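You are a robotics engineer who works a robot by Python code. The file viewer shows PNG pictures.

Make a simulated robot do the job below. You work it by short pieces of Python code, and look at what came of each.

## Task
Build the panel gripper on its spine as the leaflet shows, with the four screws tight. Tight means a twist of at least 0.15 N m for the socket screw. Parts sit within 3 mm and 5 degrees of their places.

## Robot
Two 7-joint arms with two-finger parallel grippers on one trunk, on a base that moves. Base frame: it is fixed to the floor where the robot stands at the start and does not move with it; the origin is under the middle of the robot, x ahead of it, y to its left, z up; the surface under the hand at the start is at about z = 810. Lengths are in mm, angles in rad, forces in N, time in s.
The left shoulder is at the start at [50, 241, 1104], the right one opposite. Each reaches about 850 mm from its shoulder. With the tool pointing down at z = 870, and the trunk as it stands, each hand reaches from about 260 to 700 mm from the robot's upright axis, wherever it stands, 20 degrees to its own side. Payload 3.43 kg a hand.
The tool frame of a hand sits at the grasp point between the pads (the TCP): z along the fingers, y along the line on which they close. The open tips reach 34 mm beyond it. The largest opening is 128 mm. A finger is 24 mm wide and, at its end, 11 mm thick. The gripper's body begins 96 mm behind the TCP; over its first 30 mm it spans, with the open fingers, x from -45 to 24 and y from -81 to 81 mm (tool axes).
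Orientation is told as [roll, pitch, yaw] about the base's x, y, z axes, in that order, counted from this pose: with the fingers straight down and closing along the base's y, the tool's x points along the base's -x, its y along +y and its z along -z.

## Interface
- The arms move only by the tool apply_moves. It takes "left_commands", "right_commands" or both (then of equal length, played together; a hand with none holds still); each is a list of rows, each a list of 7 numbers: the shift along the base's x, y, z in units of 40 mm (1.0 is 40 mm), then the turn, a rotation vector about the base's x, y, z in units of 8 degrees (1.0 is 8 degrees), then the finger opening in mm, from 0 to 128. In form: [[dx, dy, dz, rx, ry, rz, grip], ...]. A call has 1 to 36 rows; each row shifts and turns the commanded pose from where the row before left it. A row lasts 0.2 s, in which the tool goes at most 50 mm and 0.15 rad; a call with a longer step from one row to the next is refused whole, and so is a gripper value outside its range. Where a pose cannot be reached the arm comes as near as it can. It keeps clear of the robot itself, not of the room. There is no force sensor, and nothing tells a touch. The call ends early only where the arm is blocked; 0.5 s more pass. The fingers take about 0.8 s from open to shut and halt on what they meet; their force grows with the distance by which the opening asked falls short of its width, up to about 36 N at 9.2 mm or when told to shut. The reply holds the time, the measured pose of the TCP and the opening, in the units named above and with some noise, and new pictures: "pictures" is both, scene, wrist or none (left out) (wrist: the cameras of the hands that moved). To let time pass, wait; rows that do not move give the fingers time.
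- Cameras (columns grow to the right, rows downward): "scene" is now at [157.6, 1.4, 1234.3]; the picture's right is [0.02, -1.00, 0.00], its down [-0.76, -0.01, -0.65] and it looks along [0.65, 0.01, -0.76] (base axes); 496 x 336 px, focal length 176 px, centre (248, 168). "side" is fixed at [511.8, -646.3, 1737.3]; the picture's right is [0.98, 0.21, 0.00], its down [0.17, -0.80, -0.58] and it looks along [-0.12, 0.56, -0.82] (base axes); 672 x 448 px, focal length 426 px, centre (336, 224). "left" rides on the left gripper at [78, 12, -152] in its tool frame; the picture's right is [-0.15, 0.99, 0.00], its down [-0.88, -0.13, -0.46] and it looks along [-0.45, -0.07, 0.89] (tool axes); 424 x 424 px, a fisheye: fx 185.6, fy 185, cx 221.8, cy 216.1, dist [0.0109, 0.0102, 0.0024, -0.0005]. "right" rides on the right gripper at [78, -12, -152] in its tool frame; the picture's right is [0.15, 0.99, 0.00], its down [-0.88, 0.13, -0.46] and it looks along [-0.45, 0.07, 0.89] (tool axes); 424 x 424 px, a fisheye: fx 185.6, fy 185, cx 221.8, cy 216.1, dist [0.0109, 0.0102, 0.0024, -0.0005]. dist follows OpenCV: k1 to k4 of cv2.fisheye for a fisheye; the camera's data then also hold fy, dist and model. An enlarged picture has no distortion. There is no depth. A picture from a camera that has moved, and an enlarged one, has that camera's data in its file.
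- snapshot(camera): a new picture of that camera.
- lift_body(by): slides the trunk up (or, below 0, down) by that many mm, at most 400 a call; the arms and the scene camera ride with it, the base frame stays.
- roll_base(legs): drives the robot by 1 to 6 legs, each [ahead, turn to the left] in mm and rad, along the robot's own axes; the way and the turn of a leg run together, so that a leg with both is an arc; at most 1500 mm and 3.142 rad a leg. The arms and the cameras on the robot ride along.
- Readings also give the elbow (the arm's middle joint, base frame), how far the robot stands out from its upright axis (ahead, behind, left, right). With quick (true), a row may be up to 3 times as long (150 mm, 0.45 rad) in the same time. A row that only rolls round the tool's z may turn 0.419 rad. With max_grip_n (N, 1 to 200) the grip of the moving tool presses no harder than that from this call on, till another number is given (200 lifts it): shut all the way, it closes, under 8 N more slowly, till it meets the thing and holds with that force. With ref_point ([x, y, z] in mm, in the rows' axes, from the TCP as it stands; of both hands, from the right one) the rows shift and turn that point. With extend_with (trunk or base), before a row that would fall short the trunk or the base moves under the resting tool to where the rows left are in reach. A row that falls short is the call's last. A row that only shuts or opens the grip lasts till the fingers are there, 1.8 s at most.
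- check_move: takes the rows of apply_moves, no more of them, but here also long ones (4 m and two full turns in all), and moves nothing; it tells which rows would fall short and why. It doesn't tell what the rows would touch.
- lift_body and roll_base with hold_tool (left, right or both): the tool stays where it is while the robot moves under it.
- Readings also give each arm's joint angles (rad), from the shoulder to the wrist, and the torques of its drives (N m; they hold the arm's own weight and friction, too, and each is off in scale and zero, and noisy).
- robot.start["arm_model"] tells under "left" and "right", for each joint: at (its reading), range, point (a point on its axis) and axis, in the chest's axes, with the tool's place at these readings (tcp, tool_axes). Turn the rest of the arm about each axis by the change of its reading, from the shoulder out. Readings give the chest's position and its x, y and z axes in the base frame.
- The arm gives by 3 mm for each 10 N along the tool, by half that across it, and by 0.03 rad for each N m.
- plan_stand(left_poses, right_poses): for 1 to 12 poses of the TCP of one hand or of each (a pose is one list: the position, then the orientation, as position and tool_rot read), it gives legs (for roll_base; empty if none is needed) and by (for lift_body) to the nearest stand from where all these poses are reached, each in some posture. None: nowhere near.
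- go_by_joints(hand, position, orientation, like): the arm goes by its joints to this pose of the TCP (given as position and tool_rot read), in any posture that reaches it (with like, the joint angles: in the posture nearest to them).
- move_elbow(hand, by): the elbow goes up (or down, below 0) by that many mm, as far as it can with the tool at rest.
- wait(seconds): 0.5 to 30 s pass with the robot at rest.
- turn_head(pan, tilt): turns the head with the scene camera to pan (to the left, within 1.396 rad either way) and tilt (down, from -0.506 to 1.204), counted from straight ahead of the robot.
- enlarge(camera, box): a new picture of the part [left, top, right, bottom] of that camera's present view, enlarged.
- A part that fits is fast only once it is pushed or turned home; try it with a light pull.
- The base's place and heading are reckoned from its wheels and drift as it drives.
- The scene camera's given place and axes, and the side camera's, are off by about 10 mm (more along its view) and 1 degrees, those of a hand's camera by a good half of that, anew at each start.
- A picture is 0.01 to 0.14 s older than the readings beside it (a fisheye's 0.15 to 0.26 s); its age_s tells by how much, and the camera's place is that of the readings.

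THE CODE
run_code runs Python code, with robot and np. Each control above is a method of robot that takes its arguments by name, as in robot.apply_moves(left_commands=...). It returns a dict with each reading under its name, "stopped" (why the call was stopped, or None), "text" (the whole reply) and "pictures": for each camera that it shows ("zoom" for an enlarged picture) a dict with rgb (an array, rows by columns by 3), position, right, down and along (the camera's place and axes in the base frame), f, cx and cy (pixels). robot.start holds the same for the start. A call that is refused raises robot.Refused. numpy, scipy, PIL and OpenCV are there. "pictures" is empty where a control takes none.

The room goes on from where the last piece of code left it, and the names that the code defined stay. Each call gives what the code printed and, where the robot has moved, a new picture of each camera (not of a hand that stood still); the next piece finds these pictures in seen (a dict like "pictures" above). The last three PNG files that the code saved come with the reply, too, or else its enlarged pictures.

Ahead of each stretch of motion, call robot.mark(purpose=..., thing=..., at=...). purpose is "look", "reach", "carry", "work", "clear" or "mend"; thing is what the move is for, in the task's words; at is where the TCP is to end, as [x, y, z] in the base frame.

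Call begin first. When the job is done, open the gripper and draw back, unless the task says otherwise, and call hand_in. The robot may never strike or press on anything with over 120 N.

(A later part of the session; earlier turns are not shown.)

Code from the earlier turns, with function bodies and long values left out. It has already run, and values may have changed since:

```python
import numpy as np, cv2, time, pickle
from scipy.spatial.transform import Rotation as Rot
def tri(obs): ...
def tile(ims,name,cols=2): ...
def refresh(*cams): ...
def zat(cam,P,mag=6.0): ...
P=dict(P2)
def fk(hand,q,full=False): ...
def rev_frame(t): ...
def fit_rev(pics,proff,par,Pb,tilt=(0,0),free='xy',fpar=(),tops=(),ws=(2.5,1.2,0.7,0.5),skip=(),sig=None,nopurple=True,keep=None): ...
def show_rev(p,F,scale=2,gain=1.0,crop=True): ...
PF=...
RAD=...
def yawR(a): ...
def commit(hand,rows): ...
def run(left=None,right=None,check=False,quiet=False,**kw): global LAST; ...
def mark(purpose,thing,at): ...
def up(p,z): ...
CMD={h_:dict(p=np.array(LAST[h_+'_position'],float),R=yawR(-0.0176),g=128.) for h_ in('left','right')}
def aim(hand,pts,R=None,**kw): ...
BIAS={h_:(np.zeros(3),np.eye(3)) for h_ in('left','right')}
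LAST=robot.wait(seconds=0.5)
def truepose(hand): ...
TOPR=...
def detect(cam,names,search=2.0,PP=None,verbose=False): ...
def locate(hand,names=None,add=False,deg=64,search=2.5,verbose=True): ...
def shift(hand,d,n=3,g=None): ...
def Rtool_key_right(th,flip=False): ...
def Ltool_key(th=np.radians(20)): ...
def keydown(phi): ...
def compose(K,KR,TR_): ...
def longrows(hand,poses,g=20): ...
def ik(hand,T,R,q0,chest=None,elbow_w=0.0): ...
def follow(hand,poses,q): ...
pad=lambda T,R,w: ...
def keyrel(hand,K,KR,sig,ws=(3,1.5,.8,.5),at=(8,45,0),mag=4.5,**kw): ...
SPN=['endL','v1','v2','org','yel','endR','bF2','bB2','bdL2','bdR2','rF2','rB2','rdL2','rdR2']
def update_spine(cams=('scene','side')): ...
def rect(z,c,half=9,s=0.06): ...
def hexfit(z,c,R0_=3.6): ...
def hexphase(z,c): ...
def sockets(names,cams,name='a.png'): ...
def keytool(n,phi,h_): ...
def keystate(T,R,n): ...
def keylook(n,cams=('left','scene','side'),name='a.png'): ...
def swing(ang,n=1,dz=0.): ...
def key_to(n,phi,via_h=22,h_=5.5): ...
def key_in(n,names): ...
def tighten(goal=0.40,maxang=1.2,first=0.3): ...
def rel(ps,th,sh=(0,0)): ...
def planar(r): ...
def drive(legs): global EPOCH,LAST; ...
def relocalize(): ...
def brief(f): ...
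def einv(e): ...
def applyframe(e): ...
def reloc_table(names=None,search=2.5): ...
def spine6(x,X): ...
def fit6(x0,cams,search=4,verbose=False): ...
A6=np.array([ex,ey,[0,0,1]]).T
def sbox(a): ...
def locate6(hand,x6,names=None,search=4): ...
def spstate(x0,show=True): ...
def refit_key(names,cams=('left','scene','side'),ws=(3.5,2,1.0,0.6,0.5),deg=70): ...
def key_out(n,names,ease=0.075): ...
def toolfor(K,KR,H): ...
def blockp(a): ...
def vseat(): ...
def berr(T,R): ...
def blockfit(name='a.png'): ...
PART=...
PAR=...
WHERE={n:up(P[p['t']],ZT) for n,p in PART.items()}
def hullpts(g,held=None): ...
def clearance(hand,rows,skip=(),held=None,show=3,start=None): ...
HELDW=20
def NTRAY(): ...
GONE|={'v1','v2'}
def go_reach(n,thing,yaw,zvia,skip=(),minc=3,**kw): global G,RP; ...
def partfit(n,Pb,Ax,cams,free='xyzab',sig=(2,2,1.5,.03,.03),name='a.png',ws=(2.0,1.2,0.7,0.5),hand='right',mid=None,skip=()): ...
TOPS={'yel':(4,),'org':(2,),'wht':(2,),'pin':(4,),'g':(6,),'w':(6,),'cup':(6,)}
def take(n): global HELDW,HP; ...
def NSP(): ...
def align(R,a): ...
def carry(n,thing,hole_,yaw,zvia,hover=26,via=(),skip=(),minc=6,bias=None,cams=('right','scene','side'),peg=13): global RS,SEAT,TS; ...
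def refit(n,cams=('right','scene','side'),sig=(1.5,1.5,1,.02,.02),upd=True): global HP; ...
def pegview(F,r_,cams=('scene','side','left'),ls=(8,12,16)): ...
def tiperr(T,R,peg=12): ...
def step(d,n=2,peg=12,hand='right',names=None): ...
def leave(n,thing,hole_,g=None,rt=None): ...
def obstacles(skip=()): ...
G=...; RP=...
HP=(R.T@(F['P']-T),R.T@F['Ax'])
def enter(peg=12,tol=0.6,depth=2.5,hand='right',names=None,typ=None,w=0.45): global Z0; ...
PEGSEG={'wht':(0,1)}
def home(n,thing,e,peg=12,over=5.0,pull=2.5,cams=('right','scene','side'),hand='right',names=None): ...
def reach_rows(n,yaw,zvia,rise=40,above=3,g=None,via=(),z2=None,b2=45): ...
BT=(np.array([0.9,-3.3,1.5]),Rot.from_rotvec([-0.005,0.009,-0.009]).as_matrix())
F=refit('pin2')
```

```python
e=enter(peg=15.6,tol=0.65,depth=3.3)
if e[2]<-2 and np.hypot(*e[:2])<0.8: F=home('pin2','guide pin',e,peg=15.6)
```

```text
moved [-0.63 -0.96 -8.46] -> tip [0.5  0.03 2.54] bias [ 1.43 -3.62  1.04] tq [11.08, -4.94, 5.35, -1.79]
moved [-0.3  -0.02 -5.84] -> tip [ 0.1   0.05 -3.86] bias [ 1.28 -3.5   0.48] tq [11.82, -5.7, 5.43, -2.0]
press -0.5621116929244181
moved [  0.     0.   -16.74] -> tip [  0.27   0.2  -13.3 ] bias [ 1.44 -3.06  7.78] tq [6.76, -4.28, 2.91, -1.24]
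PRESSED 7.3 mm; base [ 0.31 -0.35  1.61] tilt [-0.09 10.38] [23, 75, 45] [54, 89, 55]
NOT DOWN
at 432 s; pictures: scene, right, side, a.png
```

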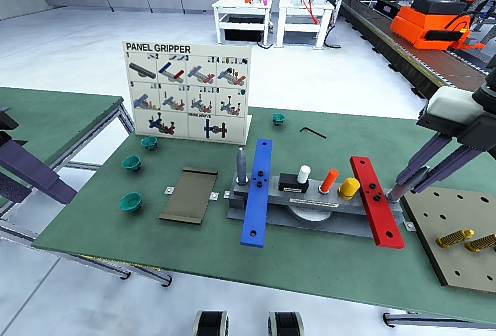

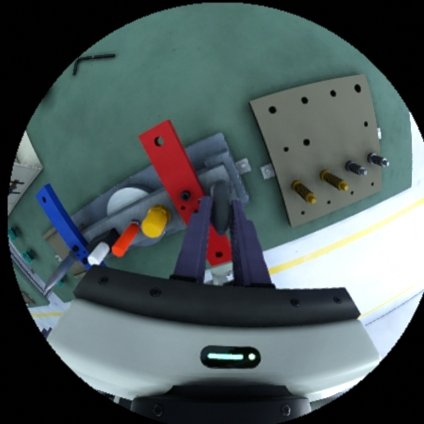

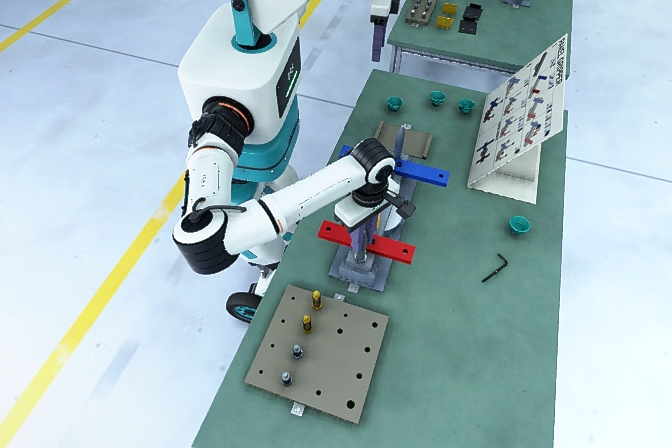

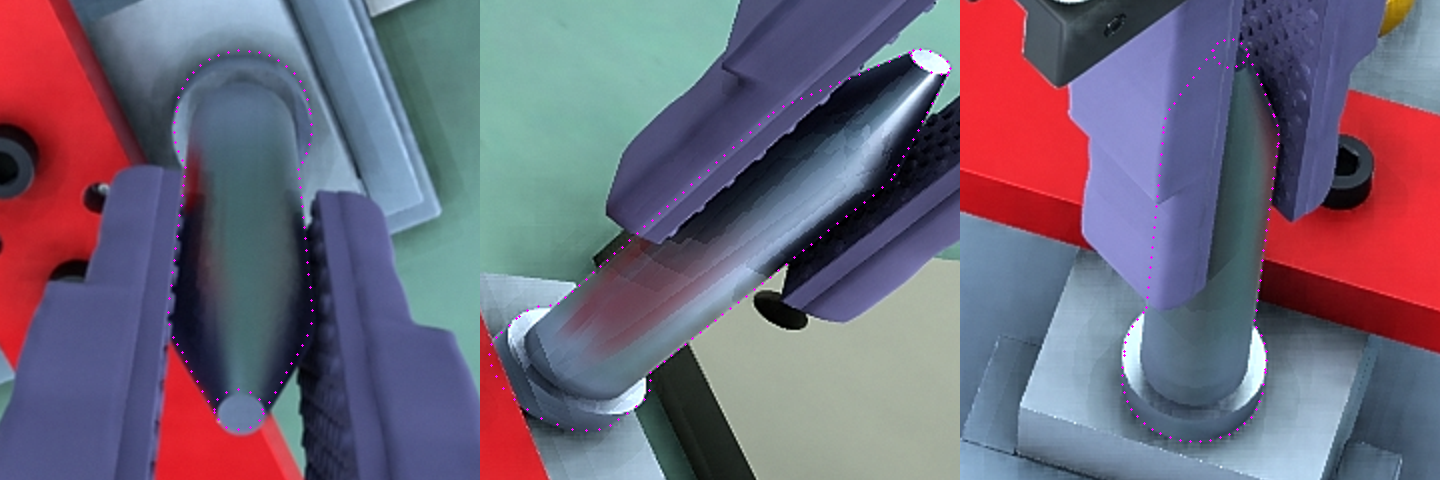

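```python
def more(n,dz,zf,peg,pull=2.5,cams=('right','scene','side'),hand='right',names=None):
    sk=PEGSEG.get(PART[n]['k'],())
    e=step([0,0,-dz],2,peg,hand,names); pr=BIAS[hand][0][2]-zf
    T,R=truepose(hand); F=partfit(n,T+R@HP[0],R@HP[1],cams,sig=(1.5,1.5,2.5,.02,.02),hand=hand,skip=sk)
    print('PRESSED',round(pr,1),'mm; base',F['P']-SEAT,'tilt',F['Ax'][:2]*1000,F['n'],F['N'])
    if F['P'][2]-SEAT[2]>0.7: print('NOT DOWN'); return F
    e2=step([0,0,pr+pull],2,peg,hand,names); T,R=truepose(hand)
    F2=partfit(n,F['P']+[0,0,e2[2]-e[2]],F['Ax'],cams,sig=(1.5,1.5,2.5,.02,.02),hand=hand,skip=sk)
    print('PULLED',round(BIAS[hand][0][2]-zf,1),'mm; hand rose',round(e2[2]-e[2],2),'base',F2['P']-SEAT,'tilt',F2['Ax'][:2]*1000,F2['n'],F2['N']); return F2
F=more('pin2',4,0.8,15.6)
```

```text
moved [ 0  0 -4] -> tip [  0.34   0.16 -16.55] bias [ 1.35 -2.7   8.52] tq [5.62, -4.56, 2.23, -0.8]
PRESSED 7.7 mm; base [ 0.14 -0.06 -0.14] tilt [1.5  7.89] [43, 82, 50] [53, 89, 59]
moved [ 0.    0.   10.22] -> tip [  0.28   0.16 -16.43] bias [ 1.73 -3.09 -1.57] tq [13.99, -6.09, 7.29, -2.19]
PULLED -2.4 mm; hand rose 0.12 base [ 0.16 -0.08  0.02] tilt [6.94 4.31] [40, 81, 47] [55, 92, 54]
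at 434 s; pictures: scene, side, a.png
```

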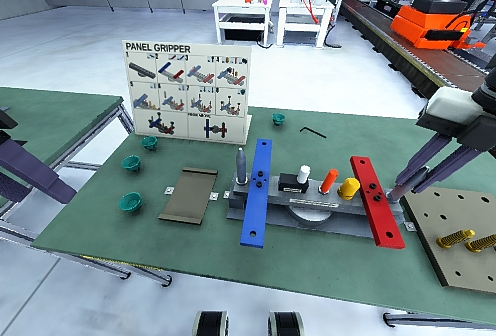

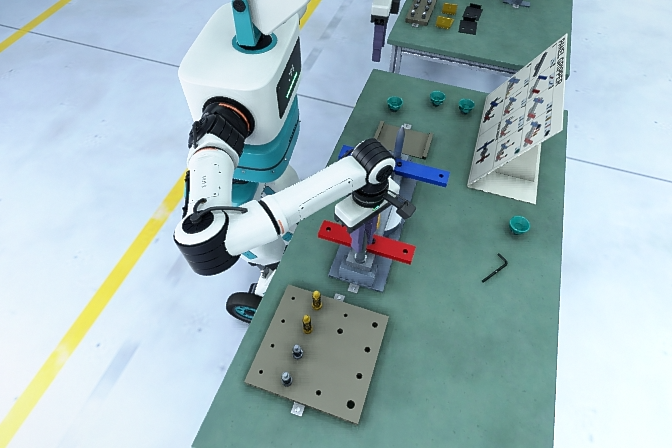

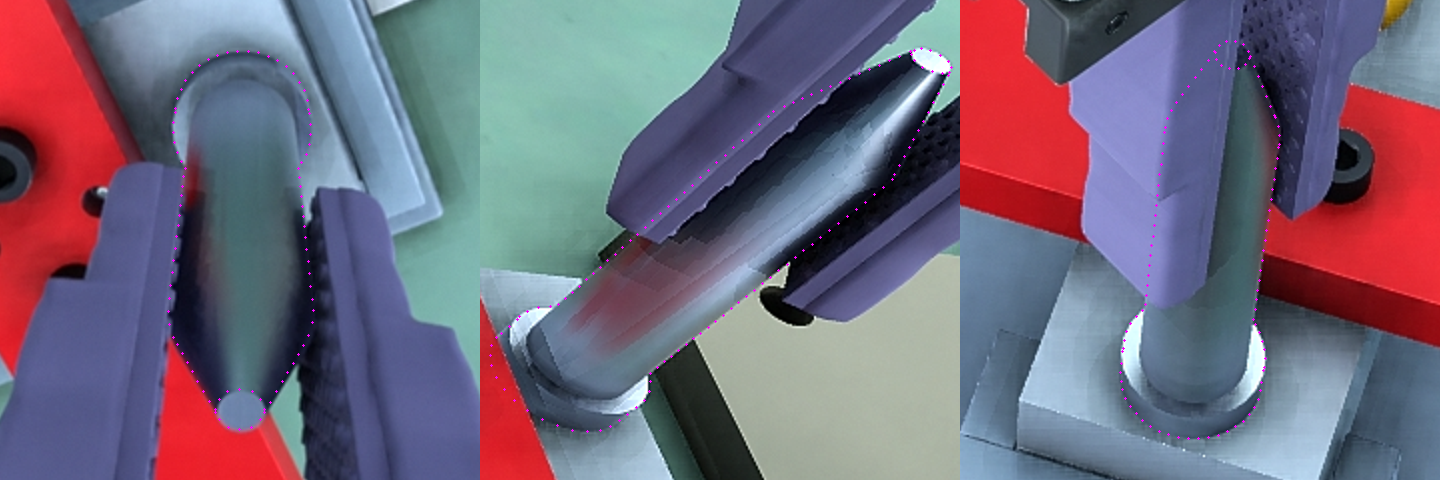

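```python
leave('pin2','guide pin','endR',g=39,rt=6.5)
go_reach('g1','gold plunger',155,1052,rise=22,z2=1030,b2=55,g=36)
```

```text
t=435.0 right at [ 475.4 -124.4  972.8] rot [-0.001, -0.008, 2.481] err [ 2.78 -3.42  2.68] mrad [-0.  7. -6.] w=38.9 chestz=1104.1 
rows 10 clearance [('pin2', (5.7, 2)), ('g2', (16.3, 9)), ('sRb', (40.5, 0))]
t=437.5 right at [ 396.5 -238.8  913.1] rot [-0.003, 0.0, 2.707] err [ 1.13 -4.13  2.2 ] mrad [-2.  8. -7.] w=35.9 chestz=1105.7 
[2.36, 1.735, -2.133, 2.162, -1.545, 1.817, 0.915]
pnp ('right', 437.5) 13 [-0.95  0.08  0.11  0.53  0.82 -0.2 ] sd [0.06 0.04 0.06] rms px 0.24
true [ 395.93 -237.55  913.2 ] [ -0.14   0.14 155.06] bias [ 0.55 -2.88  2.3 ] [-3.8  5.8 -7.9]
off [ -0.49  -0.24 -30.8 ]
at 438 s; pictures: scene, right, side, 2255_zoom.png, 2256_zoom.png, 2257_zoom.png
```

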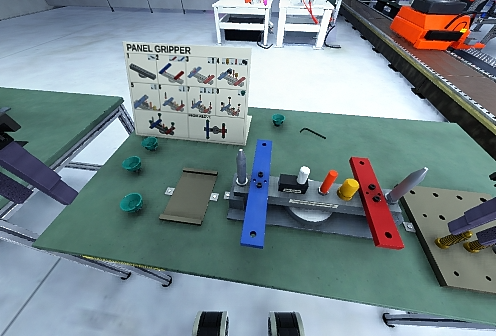

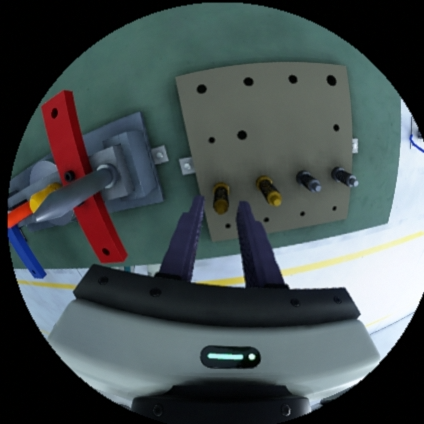

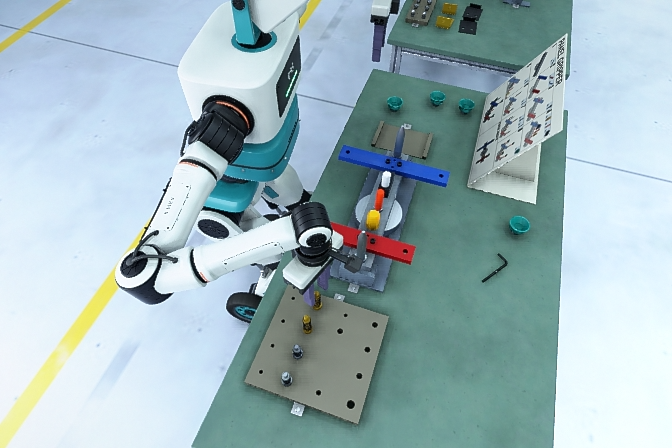

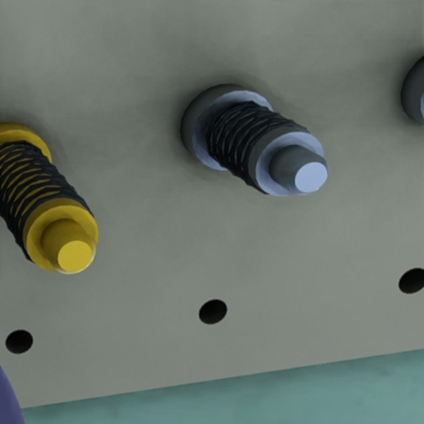

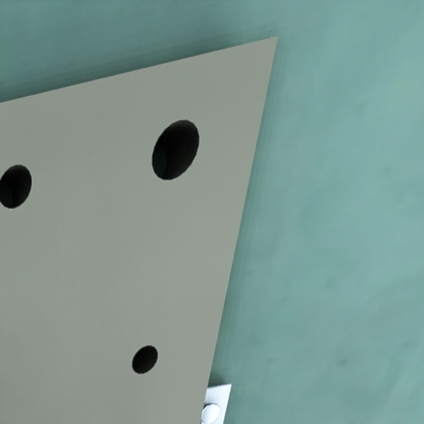

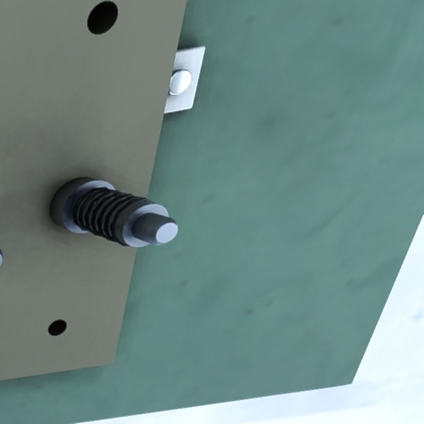

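```python
update_spine(); WHERE['pin2']=P['endR'].copy()
take('g1')
BS=(np.array([1.0,-3.8,1.5]),Rot.from_rotvec([-0.003,0.007,-0.009]).as_matrix())
carry('g1','gold plunger','bB2',170,1018,peg=16,hover=27,via=[np.array([585,-200,1018.])])
F=refit('g1'); pegview(F,5.9)
```

```text
spine shift [-0.01  0.01  0.26] 13 rms 0.17
t=439.3 right at [ 396.5 -239.7  882.6] rot [-0.003, 0.0, 2.707] err [ 0.78 -4.61  2.5 ] mrad [-1.  5. -6.] w=14.5 chestz=1105.7 
pnp ('right', 439.3) 11 [-0.97  0.99  0.2   0.94  1.52  0.51] sd [0.06 0.05 0.08] rms px 0.21
true [ 396.67 -238.51  881.46] [ -0.11   0.04 155.07] bias [ 0.95 -3.42  1.36] [-2.3  4.3 -6.8]
in hand [-0.35  0.16 65.06] [    0.71    -1.98 -1000.  ] [ 0.11 -0.44  0.  ] [38] [42] [0.42]
rows 21 clearance [('blue', (10.9, 20)), ('g2', (23.6, 0)), ('pin2', (44.8, 0))]
t=444.0 right at [640.4 160.1 983.1] rot [-0.001, 0.001, 2.966] err [ 1.36 -4.82  1.14] mrad [ -4.   7. -10.] w=14.5 chestz=1103.7 
[1.937, 0.108, -1.852, 1.012, -1.14, 1.569, 1.042] [19.59, 1.0, 3.75, -2.12, -0.02, -0.11, -0.03]
pnp ('right', 444.0) 4 [ 0.72 -0.01  0.32 -2.14 -0.05 -0.99] sd [0.43 0.35 0.37] rms px 0.09
true [640.93 161.82 982.96] [ -0.02   0.17 169.89] bias [ 1.89 -3.1   1.  ] [ -5.    5.1 -10.9]
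slip [-0.16  0.24  0.14] [ 1.99 -2.18  0.01] [39, 26, 23] [43, 51, 24] [0.71, 1.15, 0.22]
in hand [-0.5  0.4 65.2] base err [ 0.82  0.36 26.36] tilt [0.44 3.82]
pnp ('right', 444.0) 4 [ 0.72  0.09  0.44 -2.14 -0.73 -0.84] sd [0.43 0.35 0.37] rms px 0.07
true [640.93 161.92 983.09] [ -0.03   0.21 169.9 ] bias [ 1.89 -3.    1.13] [ -5.    4.4 -10.8]
slip [-0.04  0.19  0.04] [ 0.17 -3.14  0.02] [29, 29, 23] [40, 52, 24] [0.77, 1.08, 0.2]
in hand [-0.54  0.59 65.24] base err [ 0.79  0.28 26.45] tilt [0.48 6.89]
at 444 s; pictures: scene, right, side, a.png, b.png
```

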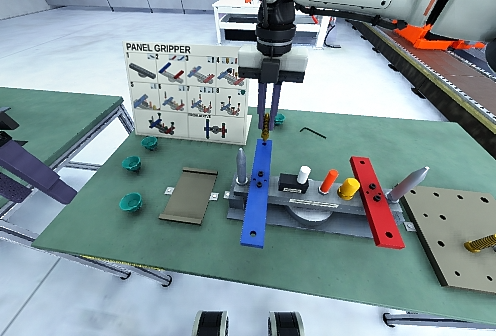

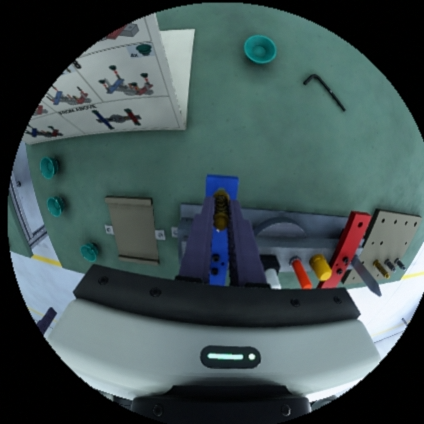

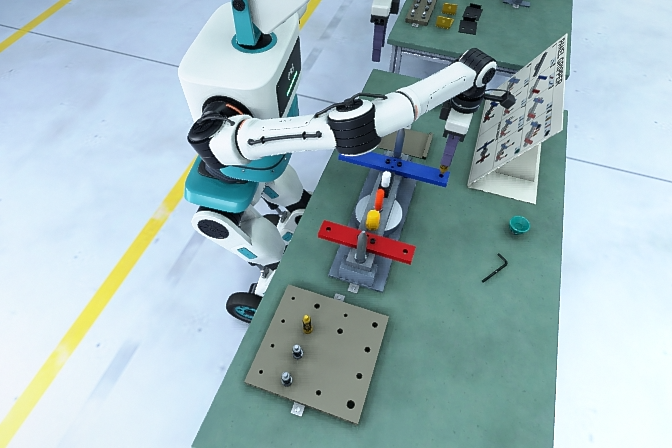

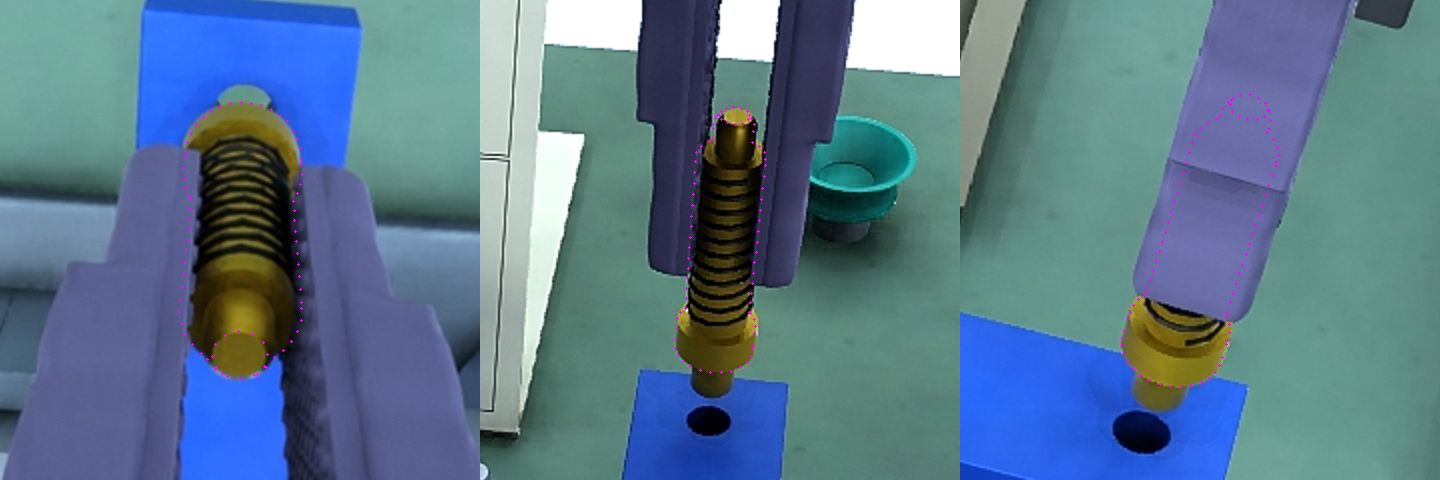

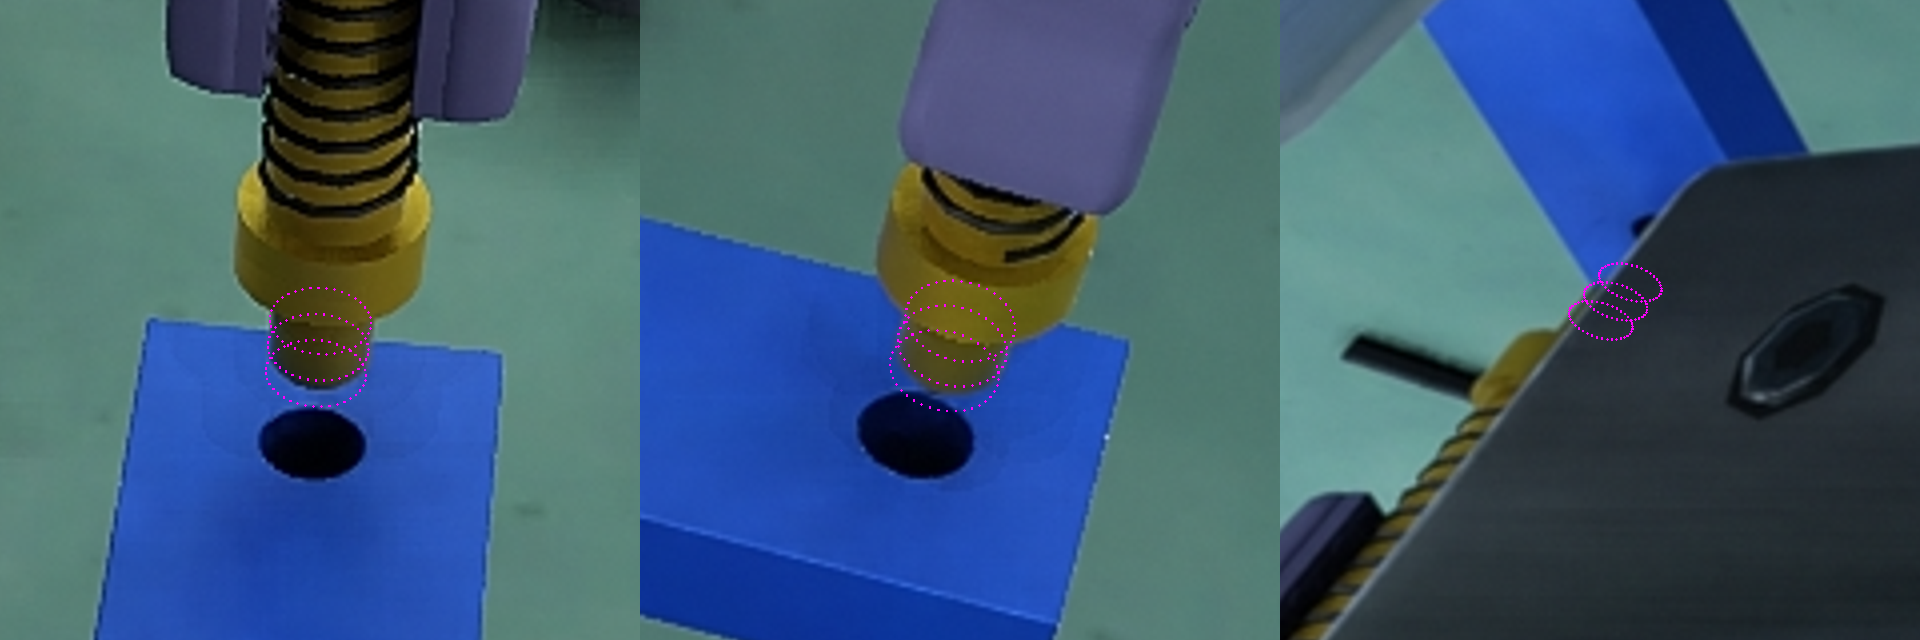

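```python
def plung(a): return [[5.2,-a[0]],[6,-a[0]+0.8],[6,0],[a[1],0],[a[1],a[2]],[a[3],a[2]],[a[3],a[4]],[5,a[4]],[5,a[5]-2],[3.65,a[5]]]
PF['g']=(plung,); PF['w']=(plung,); PAR['g']=np.array([14,11,8,8,61,72.3]); PAR['w']=np.array([14,11,8,8,39,50.3]); TOPS['g']=TOPS['w']=(9,)
PEGSEG['g']=PEGSEG['w']=(0,1,5)
XN=['cup1','cup2','cup3','cup4']
def NSP(): return [n for n in ['endL','org','yel','bdL2','bdR2','rdL2','rdR2','endR','bB2','rB2','bF2','rF2','vacS']+XN if n not in GONE and n in P]
T,R=locate('right',NSP(),deg=70); Pb=T+R@HP[0]; Ax=-R[:,2]; refresh('scene','side')
pics=[zat(c,Pb+Ax*25,m) for c,m in(('right',4),('scene',6),('side',6))]
F=fit_rev(pics,plung,PAR['g'],Pb,tilt=(-Ax[1],Ax[0]),free='xyzab',fpar=(0,1,2,4,5),tops=(9,),sig=(1,1,.7,.008,.008),ws=(1.5,1.0,0.7,0.5),skip=(5,))
print(F['P']-Pb,F['tilt']*1000,F['par'],F['n'],F['N'],F['rms']); tile([show_rev(p,F,2,1.2) for p in pics],'a.png',3)
F['Ax']=rev_frame(F['tilt'])[:,2]
print(R.T@(F['P']-T),R.T@F['Ax']*1000,'tip',F['P']-F['Ax']*F['par'][0]-SEAT)
for c in('scene','side'): detect(c,['bB2'],verbose=True)
# load at the mend, from the drives
def jac(hand,q):
    T_,R_,pts,axs=fk(hand,np.array(q),True); return np.array([np.cross(a,T_-p)/1000 for p,a in zip(pts,axs)])
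J=jac('right',[1.97,0.094,-1.974,1.559,-1.051,1.087,2.658]); dt=np.array([27.58,5.6,10.7,-4.65,1.19,-0.28,0.2])-[16.56,1.69,4.46,-1.86,-0.03,-0.3,0.04]
print('mend load',np.linalg.lstsq(J,dt,rcond=None)[0])
J=jac('right',[2.311,1.162,-2.021,1.977,-1.211,1.684,1.447]); print('pin2',np.linalg.lstsq(J[:4],np.array([6.76,-4.28,2.91,-1.24])-[11.8,-5.5,5.35,-2.0],rcond=None)[0])
```

```text
pnp ('right', 444.0) 6 [ 0.74  0.05  0.41 -2.15 -0.41 -0.84] sd [0.16 0.14 0.13] rms px 0.05
true [640.96 161.87 983.06] [ -0.02   0.19 169.9 ] bias [ 1.91 -3.05  1.1 ] [ -5.    4.7 -10.8]
[ 0.   -0.02  0.21] [ 1.29 -2.21] [13.96 10.71  8.89  8.   59.86 72.25] [18, 55, 31] [44, 60, 31] [1.27, 0.53, 0.28]
[-0.53  0.61 65.03] [    1.34     1.29 -1000.  ] tip [ 0.83  0.23 12.66]
scene bB2 [ 0.06 -0.12] 6.3 70 5.58 True
side bB2 [-0.08 -0.23] 6.23 71 4.89 True
mend load [-2.05 -6.23 28.74]
pin2 [  3.21   0.45 -13.89]
at 444 s; pictures: a.png
```

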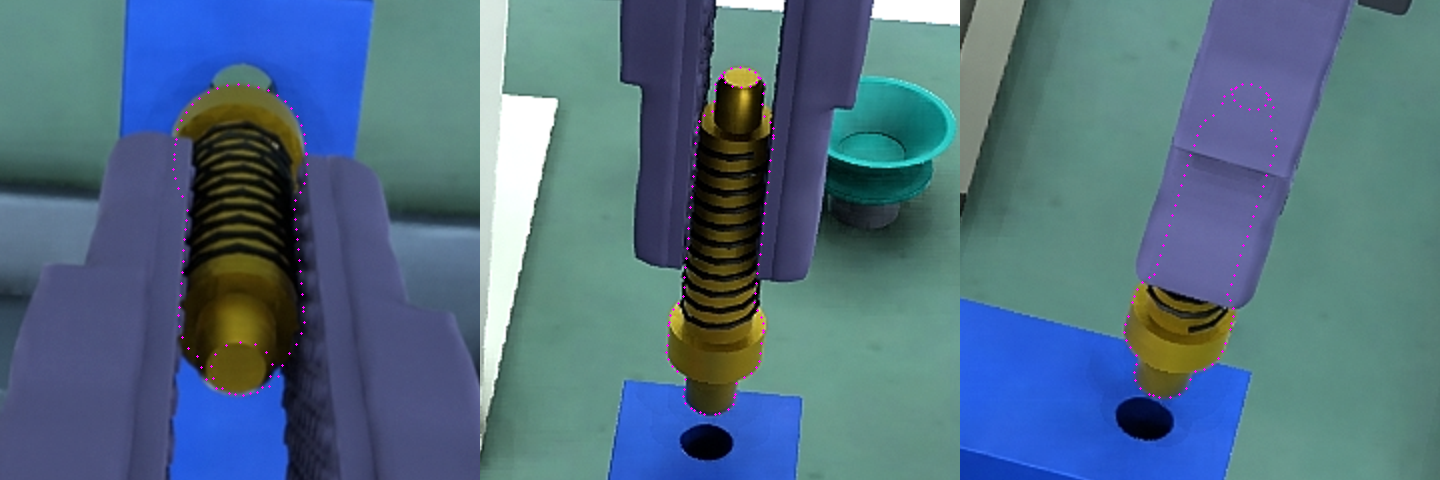

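```python
HP=(R.T@(F['P']-T),R.T@F['Ax']); PAR['g']=F['par']; SEAT=SEAT+[0,-0.15,0]
e=enter(peg=14,tol=0.7,depth=3)
assert e[2]<-1.8
mark('work','gold plunger',TS); zf=min(BIAS['right'][0][2],Z0+0.8); tq0=np.array(LAST['right_joint torques'])
def force(hand='right'):
    J=jac(hand,LAST[hand+'_joint angles']); return np.linalg.lstsq(J[:6],(np.array(LAST[hand+'_joint torques'])-tq0)[:6],rcond=None)[0]
def spinetilt(x0=(0,0,0,0,0,0)):
    global A6
    refresh('scene','side'); x,det=fit6(x0,['scene','side'],search=3); return x
e=step([0,0,-(14+e[2])-5],4,14); print('press',BIAS['right'][0][2]-zf,'force',force())
x=spinetilt(); T,R=truepose('right')
F=partfit('g1',T+R@HP[0],R@HP[1],('right','scene','side'),sig=(1.5,1.5,2.5,.02,.02),skip=PEGSEG['g'])
print('base',F['P']-spine6(x,SEAT),'tilt',F['Ax'][:2]*1000,F['n'],F['N'])
```

```text
moved [ -0.42  -0.04 -10.01] -> tip [ 0.63 -0.28  2.82] bias [ 2.09 -3.64  1.29] tq [19.41, 0.81, 4.1, -2.25]
moved [-0.38  0.17 -5.82] -> tip [-0.34 -0.29 -3.24] bias [ 1.38 -3.86  1.06] tq [19.58, 0.94, 4.19, -2.23]
press -0.23530920066082217
moved [  0.     0.   -15.76] -> tip [  0.28  -0.4  -14.16] bias [ 1.72 -3.89  5.9 ] tq [14.03, -1.35, 2.78, -0.83]
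press 4.8415522321905655 force [ -0.7    3.25 -10.47]
spine6 [ 0.01  0.05 -0.04 -0.1  -0.14  0.05] 11 rms 0.15 sd [0.05 0.04 0.06 0.52 0.89 0.3 ]
spine6 [ 0.02  0.05 -0.04 -0.09 -0.23  0.07] 12 rms 0.17 sd [0.05 0.04 0.06 0.51 0.88 0.29]
base [ 0.02  0.05 -0.06] tilt [-2.28  1.21] [35, 38, 18] [41, 41, 18]
at 447 s; pictures: scene, right, side, a.png
```

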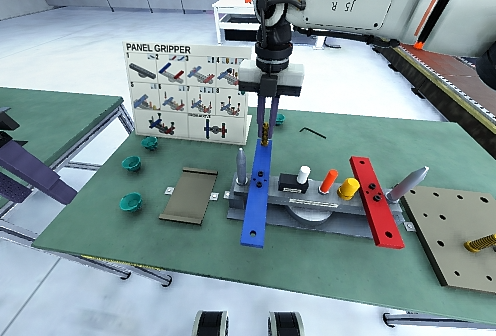

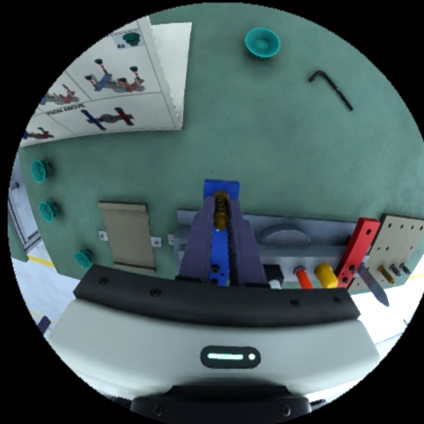

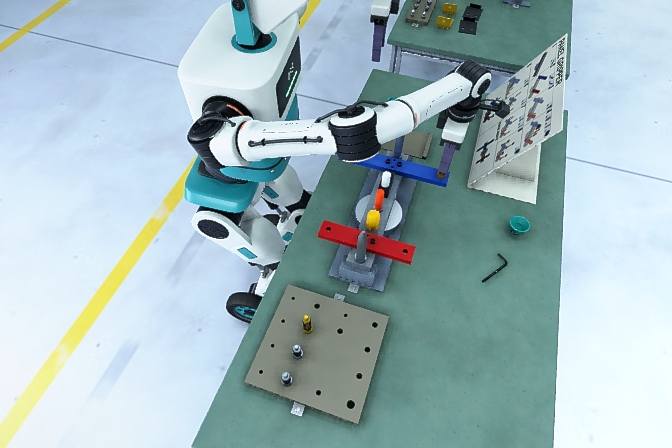

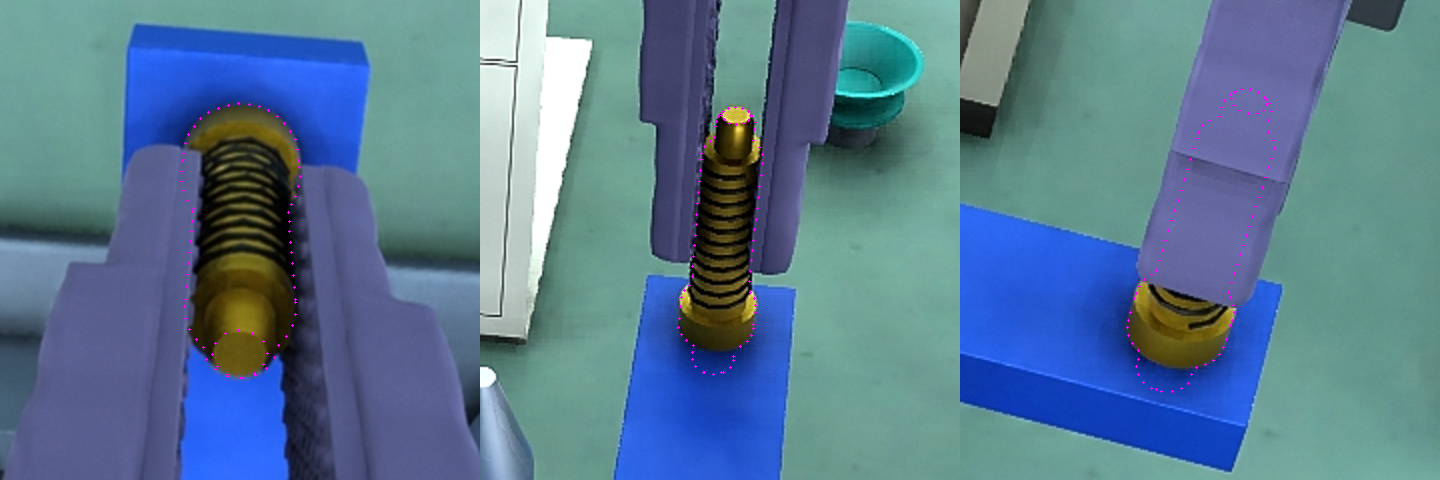

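```python
def pulltest(n,F,e,zf,peg,pull=2.2,cams=('right','scene','side'),hand='right',names=None):
    pr=BIAS[hand][0][2]-zf
    e2=step([0,0,pr+pull],2,peg,hand,names)
    F2=partfit(n,F['P']+[0,0,e2[2]-e[2]],F['Ax'],cams,sig=(1.5,1.5,2.5,.02,.02),hand=hand,skip=PEGSEG.get(PART[n]['k'],()))
    print('PULLED',round(BIAS[hand][0][2]-zf,1),'mm; hand rose',round(e2[2]-e[2],2),'base',F2['P']-SEAT,'tilt',F2['Ax'][:2]*1000,F2['n'],F2['N'],'force',force(hand)); return F2
F=pulltest('g1',F,e,zf,14)
```

```text
moved [0.   0.   7.04] -> tip [  0.19  -0.45 -14.12] bias [ 1.75 -3.97 -1.1 ] tq [21.96, 0.19, 5.3, -2.37]
PULLED -2.2 mm; hand rose 0.04 base [-0.02  0.04 -0.03] tilt [-0.52  0.61] [34, 39, 18] [41, 41, 18] force [-2.16  0.59  4.96]
at 448 s; pictures: scene, side, a.png
```

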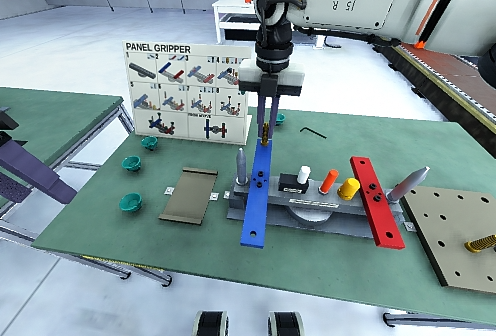

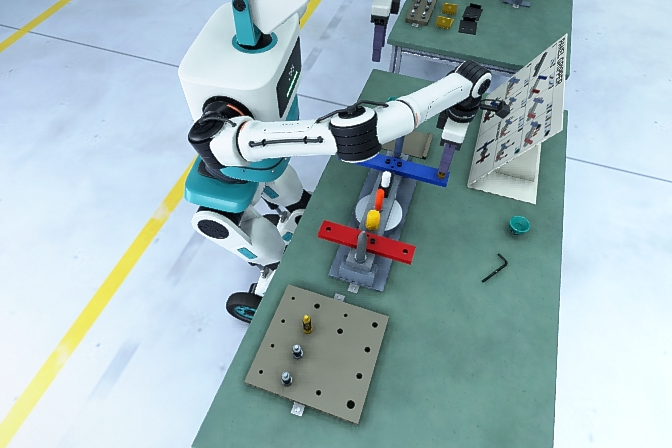

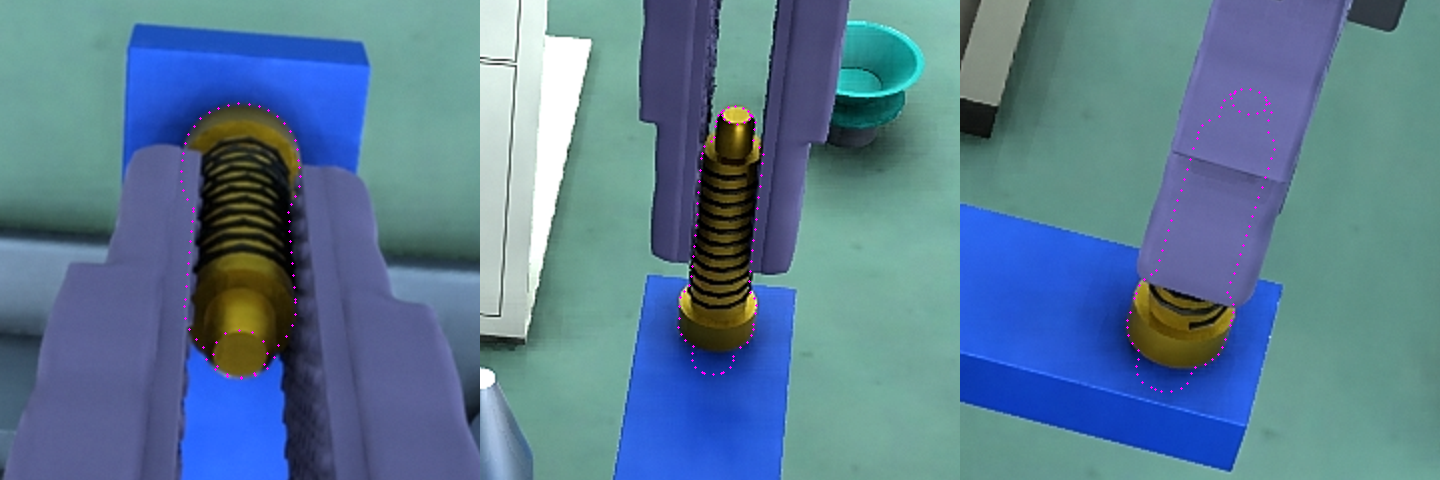

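```python
def addtop(nm,X,r_):
    P[nm]=np.array(X,float); RAD[nm]=r_; TOPR[nm]=r_; SPN.append(nm); XN.append(nm)
addtop('pinL',P['endL']+[0,0,112.1],3.0); addtop('pinR',P['endR']+[0,0,112.1],3.0); addtop('yelS',P['yel']+[0,0,47.3],10.95)
leave('g1','gold plunger','bB2',g=35,rt=6.5); addtop('nB',P['bB2']+[0,0,72.3],3.65)
BT=(np.array([0.9,-3.5,1.6]),Rot.from_rotvec([-0.004,0.007,-0.008]).as_matrix()); BIAS['right']=BT
go_reach('g2','gold plunger',160,1030,rise=22,z2=985,b2=45,g=35,via=[np.array([580,-200,1015.])])
```

```text
t=449.1 right at [639.4 160.1 960.3] rot [-0.002, 0.005, 2.965] err [ 1.15 -4.95  2.88] mrad [ -4.   3. -11.] w=34.5 chestz=1104.8 
rows 19 clearance [('g1', (6.3, 2)), ('w1', (21.0, 17)), ('blue', (35.7, 0))]
t=453.4 right at [ 387.3 -299.7  912.6] rot [0.0, -0.004, 2.795] err [-0.97 -5.68  1.8 ] mrad [-3. 11. -6.] w=34.5 chestz=1104.1 
[2.168, 1.81, -1.913, 2.028, -1.585, 1.848, 0.602]
pnp ('right', 453.4) 12 [-0.8  -0.54  0.87  1.31  3.46 -0.04] sd [0.07 0.06 0.08] rms px 0.21
true [ 387.69 -298.63  912.34] [ -0.03  -0.14 160.16] bias [-0.58 -4.6   1.54] [-2.7  9.1 -5.2]
off [ -1.02   1.54 -29.94]
at 453 s; pictures: scene, right, side, 2402_zoom.png, 2403_zoom.png, 2404_zoom.png
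```

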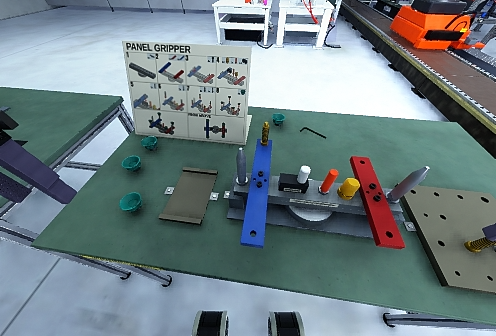

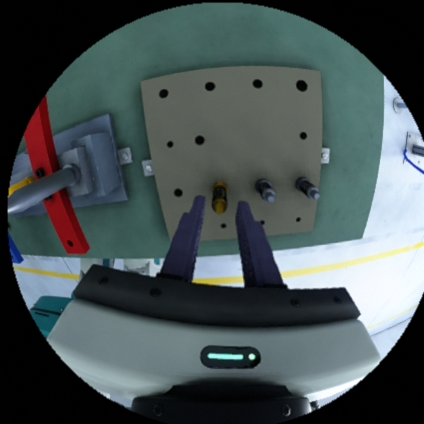

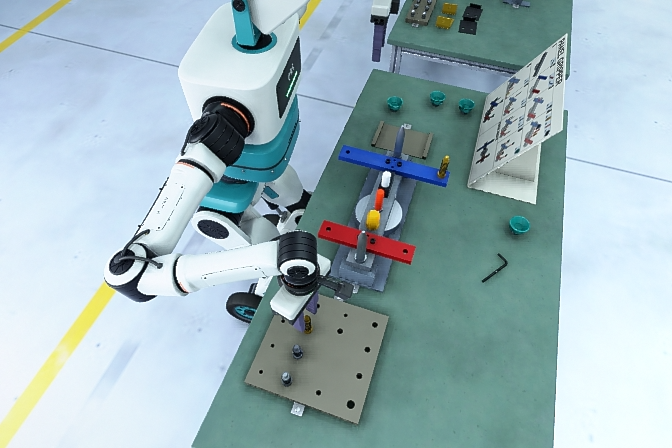

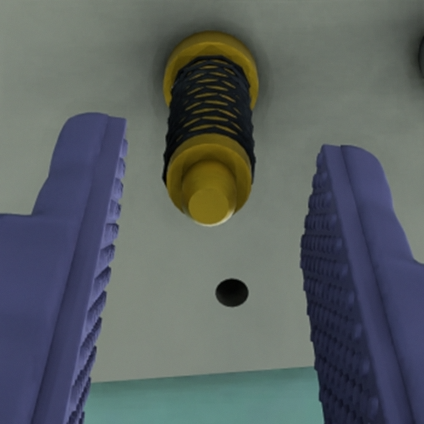

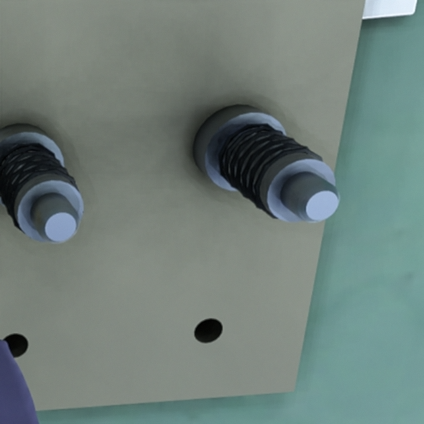

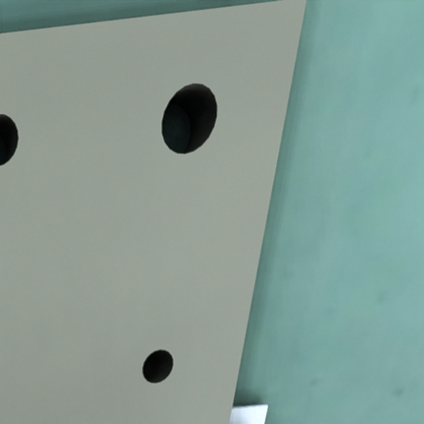

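```python
def retri(names,cams=('scene','side')):
    refresh(*cams)
    for n in names:
        obs=[]
        for c in cams:
            det,cv=detect(c,[n],search=1.5); obs+=[(z,d['uv']) for _,z,d in det]
        if len(obs)>=2:
            X,res=tri(obs); print(n,X-P[n],res)
            if res.max()<0.35 and np.linalg.norm(X-P[n])<1.5: P[n]=(X+P[n])/2
        else: print(n,'seen by',len(obs))
update_spine(); retri(['pinL','pinR','yelS','nB'])
def take(n):
    global HP,HELDW
    r=run(right=aim('right',[G],R=RP,n=4)+[[0,0,0,0,0,0,0.]]); HELDW=r['right_width']
    assert abs(HELDW-PART[n]['w'])<3.5
    try: T,R=locate('right',[m for m in NTRAY() if m!=PART[n]['t']],deg=70)
    except IndexError: T,R=truepose('right'); print('no landmarks')
    F=partfit(n,WHERE[n],np.array([0,0,1.]),('right',),free='xy',skip=PEGSEG.get(PART[n]['k'],()))
    HP=(R.T@(F['P']-T),R.T@F['Ax']); print('in hand',HP[0],HP[1]*1000,F['P']-WHERE[n],F['n'],F['N'],F['rms'])
    GONE.add(PART[n]['t'])
def refit(n,cams=('right','scene','side'),sig=(1.5,1.5,1,.01,.01),upd=True):
    global HP
    T,R=locate('right',NSP(),deg=70,search=3.5)
    Pb,Ax=T+R@HP[0],R@HP[1]
    F=partfit(n,Pb,Ax,cams,sig=sig,skip=(5,) if PART[n]['k'] in'gw' else ())
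    print('slip',R.T@(F['P']-Pb),R.T@(F['Ax']-Ax)*1000,F['n'],F['N'],F['rms'])
    if upd: HP=(R.T@(F['P']-T),R.T@F['Ax'])
    print('in hand',HP[0],'base err',F['P']-SEAT,'tilt',F['Ax'][:2]*1000); return F
take('g2')
BS=(np.array([0.5,-4.0,1.5]),Rot.from_rotvec([-0.003,0.007,-0.009]).as_matrix())
carry('g2','gold plunger','bF2',176,1018,peg=14,hover=26)
pegview(refit('g2'),5.9,ls=(14,))
```

```text
spine shift [ 0.05 -0.    0.18] 21 rms 0.4
pinL [ 0.21 -0.09 -0.09] [0.07 0.07]
pinR [0.22 0.39 0.06] [0.04 0.04]
yelS [-0.09 -0.03 -0.09] [0.02 0.02]
nB [-0.05 -0.14 -0.03] [0.04 0.04]
t=455.2 right at [ 390.6 -297.5  880.4] rot [-0.001, 0.007, 2.794] err [ 0.84 -4.58 -0.46] mrad [-4.  2. -4.] w=14.6 chestz=1107.5 
pnp ('right', 455.2) 11 [-0.04  1.22 -0.47  1.28  0.96 -2.39] sd [0.06 0.05 0.07] rms px 0.23
true [ 390.63 -296.58  881.48] [ -0.11   0.3  160.12] bias [ 0.87 -3.66  0.62] [-2.6  3.5 -3.2]
in hand [-1.14  0.53 65.07] [   5.29   -2.   -999.98] [0.57 0.84 0.  ] [25] [39] [0.96]
rows 20 clearance [('blue', (11.9, 19)), ('w1', (26.9, 0)), ('red', (47.4, 9))]
CHECK: right hand would fall short: row 16, 17, 18, 19 (row 16: joint 2 at its end (1 is at the shoulder); short by 12.0 mm and 0.017 rad; another posture of the arm reaches the last pose; with extend_with the robot looks for a place from which the rows are in reach)
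Traceback (most recent call last):
  File "code184", line 31, in <module>
    carry('g2','gold plunger','bF2',176,1018,peg=14,hover=26)
    ~~~~~^^^^^^^^^^^^^^^^^^^^^^^^^^^^^^^^^^^^^^^^^^^^^^^^^^^^
  File "code156", line 14, in carry
    r=run(right=settle(lift+rr,2),check=True); print(r['right_joint angles'],r['right_joint torques'])
RuntimeError: would fall short
at 455 s; pictures: scene, right, side, a.png
```

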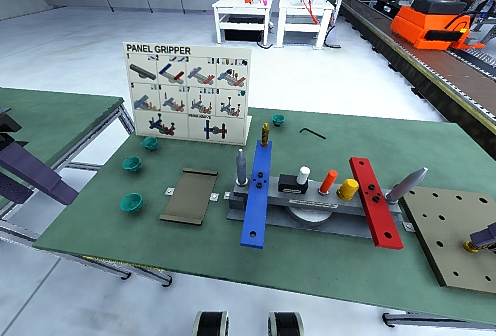

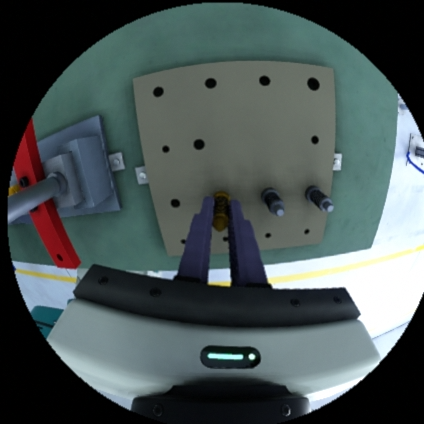

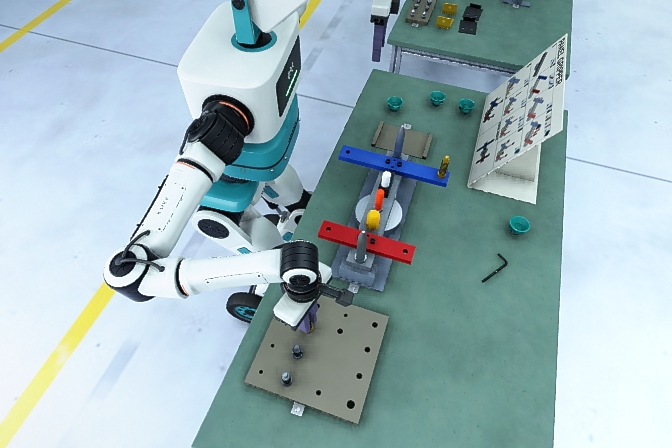

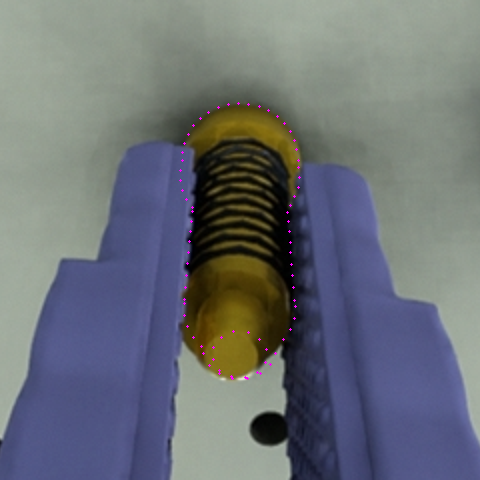

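```python
def carry_rows(n,hole_,yaw,zvia,hover=26,via=(),z2=None,v=42):
    RS=align(yawR(np.radians(yaw)),HP[1]); TS=P[hole_]-RS@HP[0]
    c=CMD['right']; sv=dict(c)
    lift=[[0,0,4/40,0,0,0,0.],[0,0,13/40,0,0,0,0.]]; commit('right',lift)
    rr=aim('right',[up(c['p']+BIAS['right'][0],zvia),*via,up(TS,zvia if z2 is None else z2),TS+[0,0,hover]],R=RS,v=v,blend=[35]+[60]*len(via)+[25],rot=(0.12,0.8)); c.update(sv)
    return lift+rr
print(LAST['right_joint angles'],LAST['right_elbow'],LAST['chest position'])
for yaw,zv,z2,via in [(176,998,998,()),(150,1018,1018,()),(200,1018,1018,()),(176,1005,1005,[np.array([420,40,1005.])]),(130,998,998,())]:
    rows=carry_rows('g2','bF2',yaw,zv,via=via,z2=z2); rows=rows+shift('right',[0,0,-30],n=2,g=0)
    print(yaw,zv,len(via),robot.check_move(right_commands=rows)['text'][:260])
```

```text
[2.211, 1.84, -2.056, 2.04, -1.655, 1.759, 0.595] [97.9, -353.3, 1058.0] [87.0, 194.7, 1107.5]
176 998 0 every row is in reach
150 1018 0 right hand would fall short: row 16, 17, 18, 19 (row 16: joint 2 at its end (1 is at the shoulder); short by 11.0 mm and 0.0 rad; another posture of the arm reaches the last pose; with extend_with the robot looks for a place from which the rows are in reach)
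200 1018 0 right hand would fall short: row 16, 17, 18, 19 (row 16: joint 2 at its end (1 is at the shoulder); short by 12.0 mm and 0.017 rad; another posture of the arm reaches the last pose; with extend_with the robot looks for a place from which the rows are in reach)
176 1005 1 every row is in reach
130 998 0 every row is in reach
at 455 s; pictures: scene, side
```

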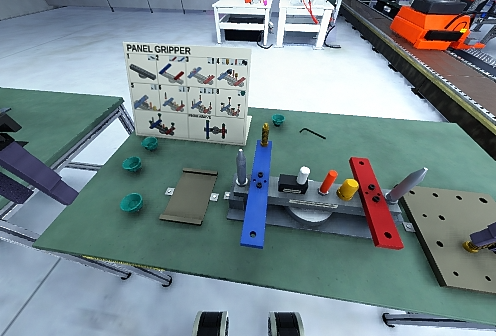

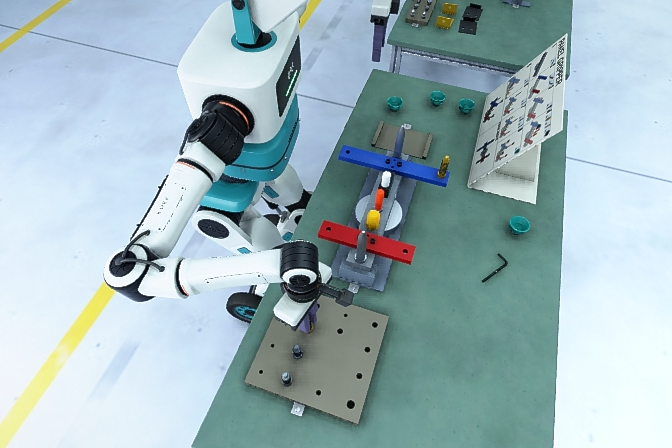

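```python
carry('g2','gold plunger','bF2',176,1000,peg=14,hover=25,via=[np.array([415,50,1000.])])
pegview(refit('g2'),5.9,ls=(14,))
```

```text
rows 19 clearance [('blue', (10.9, 18)), ('w1', (26.9, 0)), ('red', (29.4, 9))]
t=459.7 right at [383.7 192.5 979.8] rot [0.002, 0.009, 3.076] err [ 1.54 -4.11 -0.19] mrad [-7.  4. -5.] w=14.5 chestz=1103.5 
[1.99, 0.267, -1.56, 2.025, -1.162, 1.508, 1.827] [13.15, 1.16, 4.87, -2.24, 0.05, 0.02, -0.01]
pnp ('right', 459.7) 9 [-0.02 -0.96 -0.25 -1.01  0.11  1.11] sd [0.04 0.06 0.1 ] rms px 0.12
true [382.82 193.36 979.14] [  0.1    0.66 176.21] bias [ 0.67 -3.25 -0.85] [-7.2  1.  -5.3]
slip [-0.01 -0.45 -0.6 ] [-1.06  0.47 -0.01] [35, 39, 2] [41, 44, 3] [0.39, 0.36, 0.87]
in hand [-1.15  0.09 64.47] base err [ 0.57  0.92 23.25] tilt [-7.11  3.83]
pnp ('right', 459.7) 9 [-0.01 -0.97 -0.23 -1.02  0.3   1.12] sd [0.04 0.06 0.1 ] rms px 0.09
true [382.84 193.34 979.16] [  0.11   0.65 176.21] bias [ 0.68 -3.27 -0.82] [-7.2  1.1 -5.3]
slip [ 0.01 -0.    0.17] [-0.86  0.38 -0.  ] [33, 39, 2] [38, 44, 3] [0.43, 0.4, 1.01]
in hand [-1.14  0.08 64.64] base err [ 0.58  0.9  23.1 ] tilt [-7.81  3.52]
at 460 s; pictures: scene, right, side, a.png, b.png
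```

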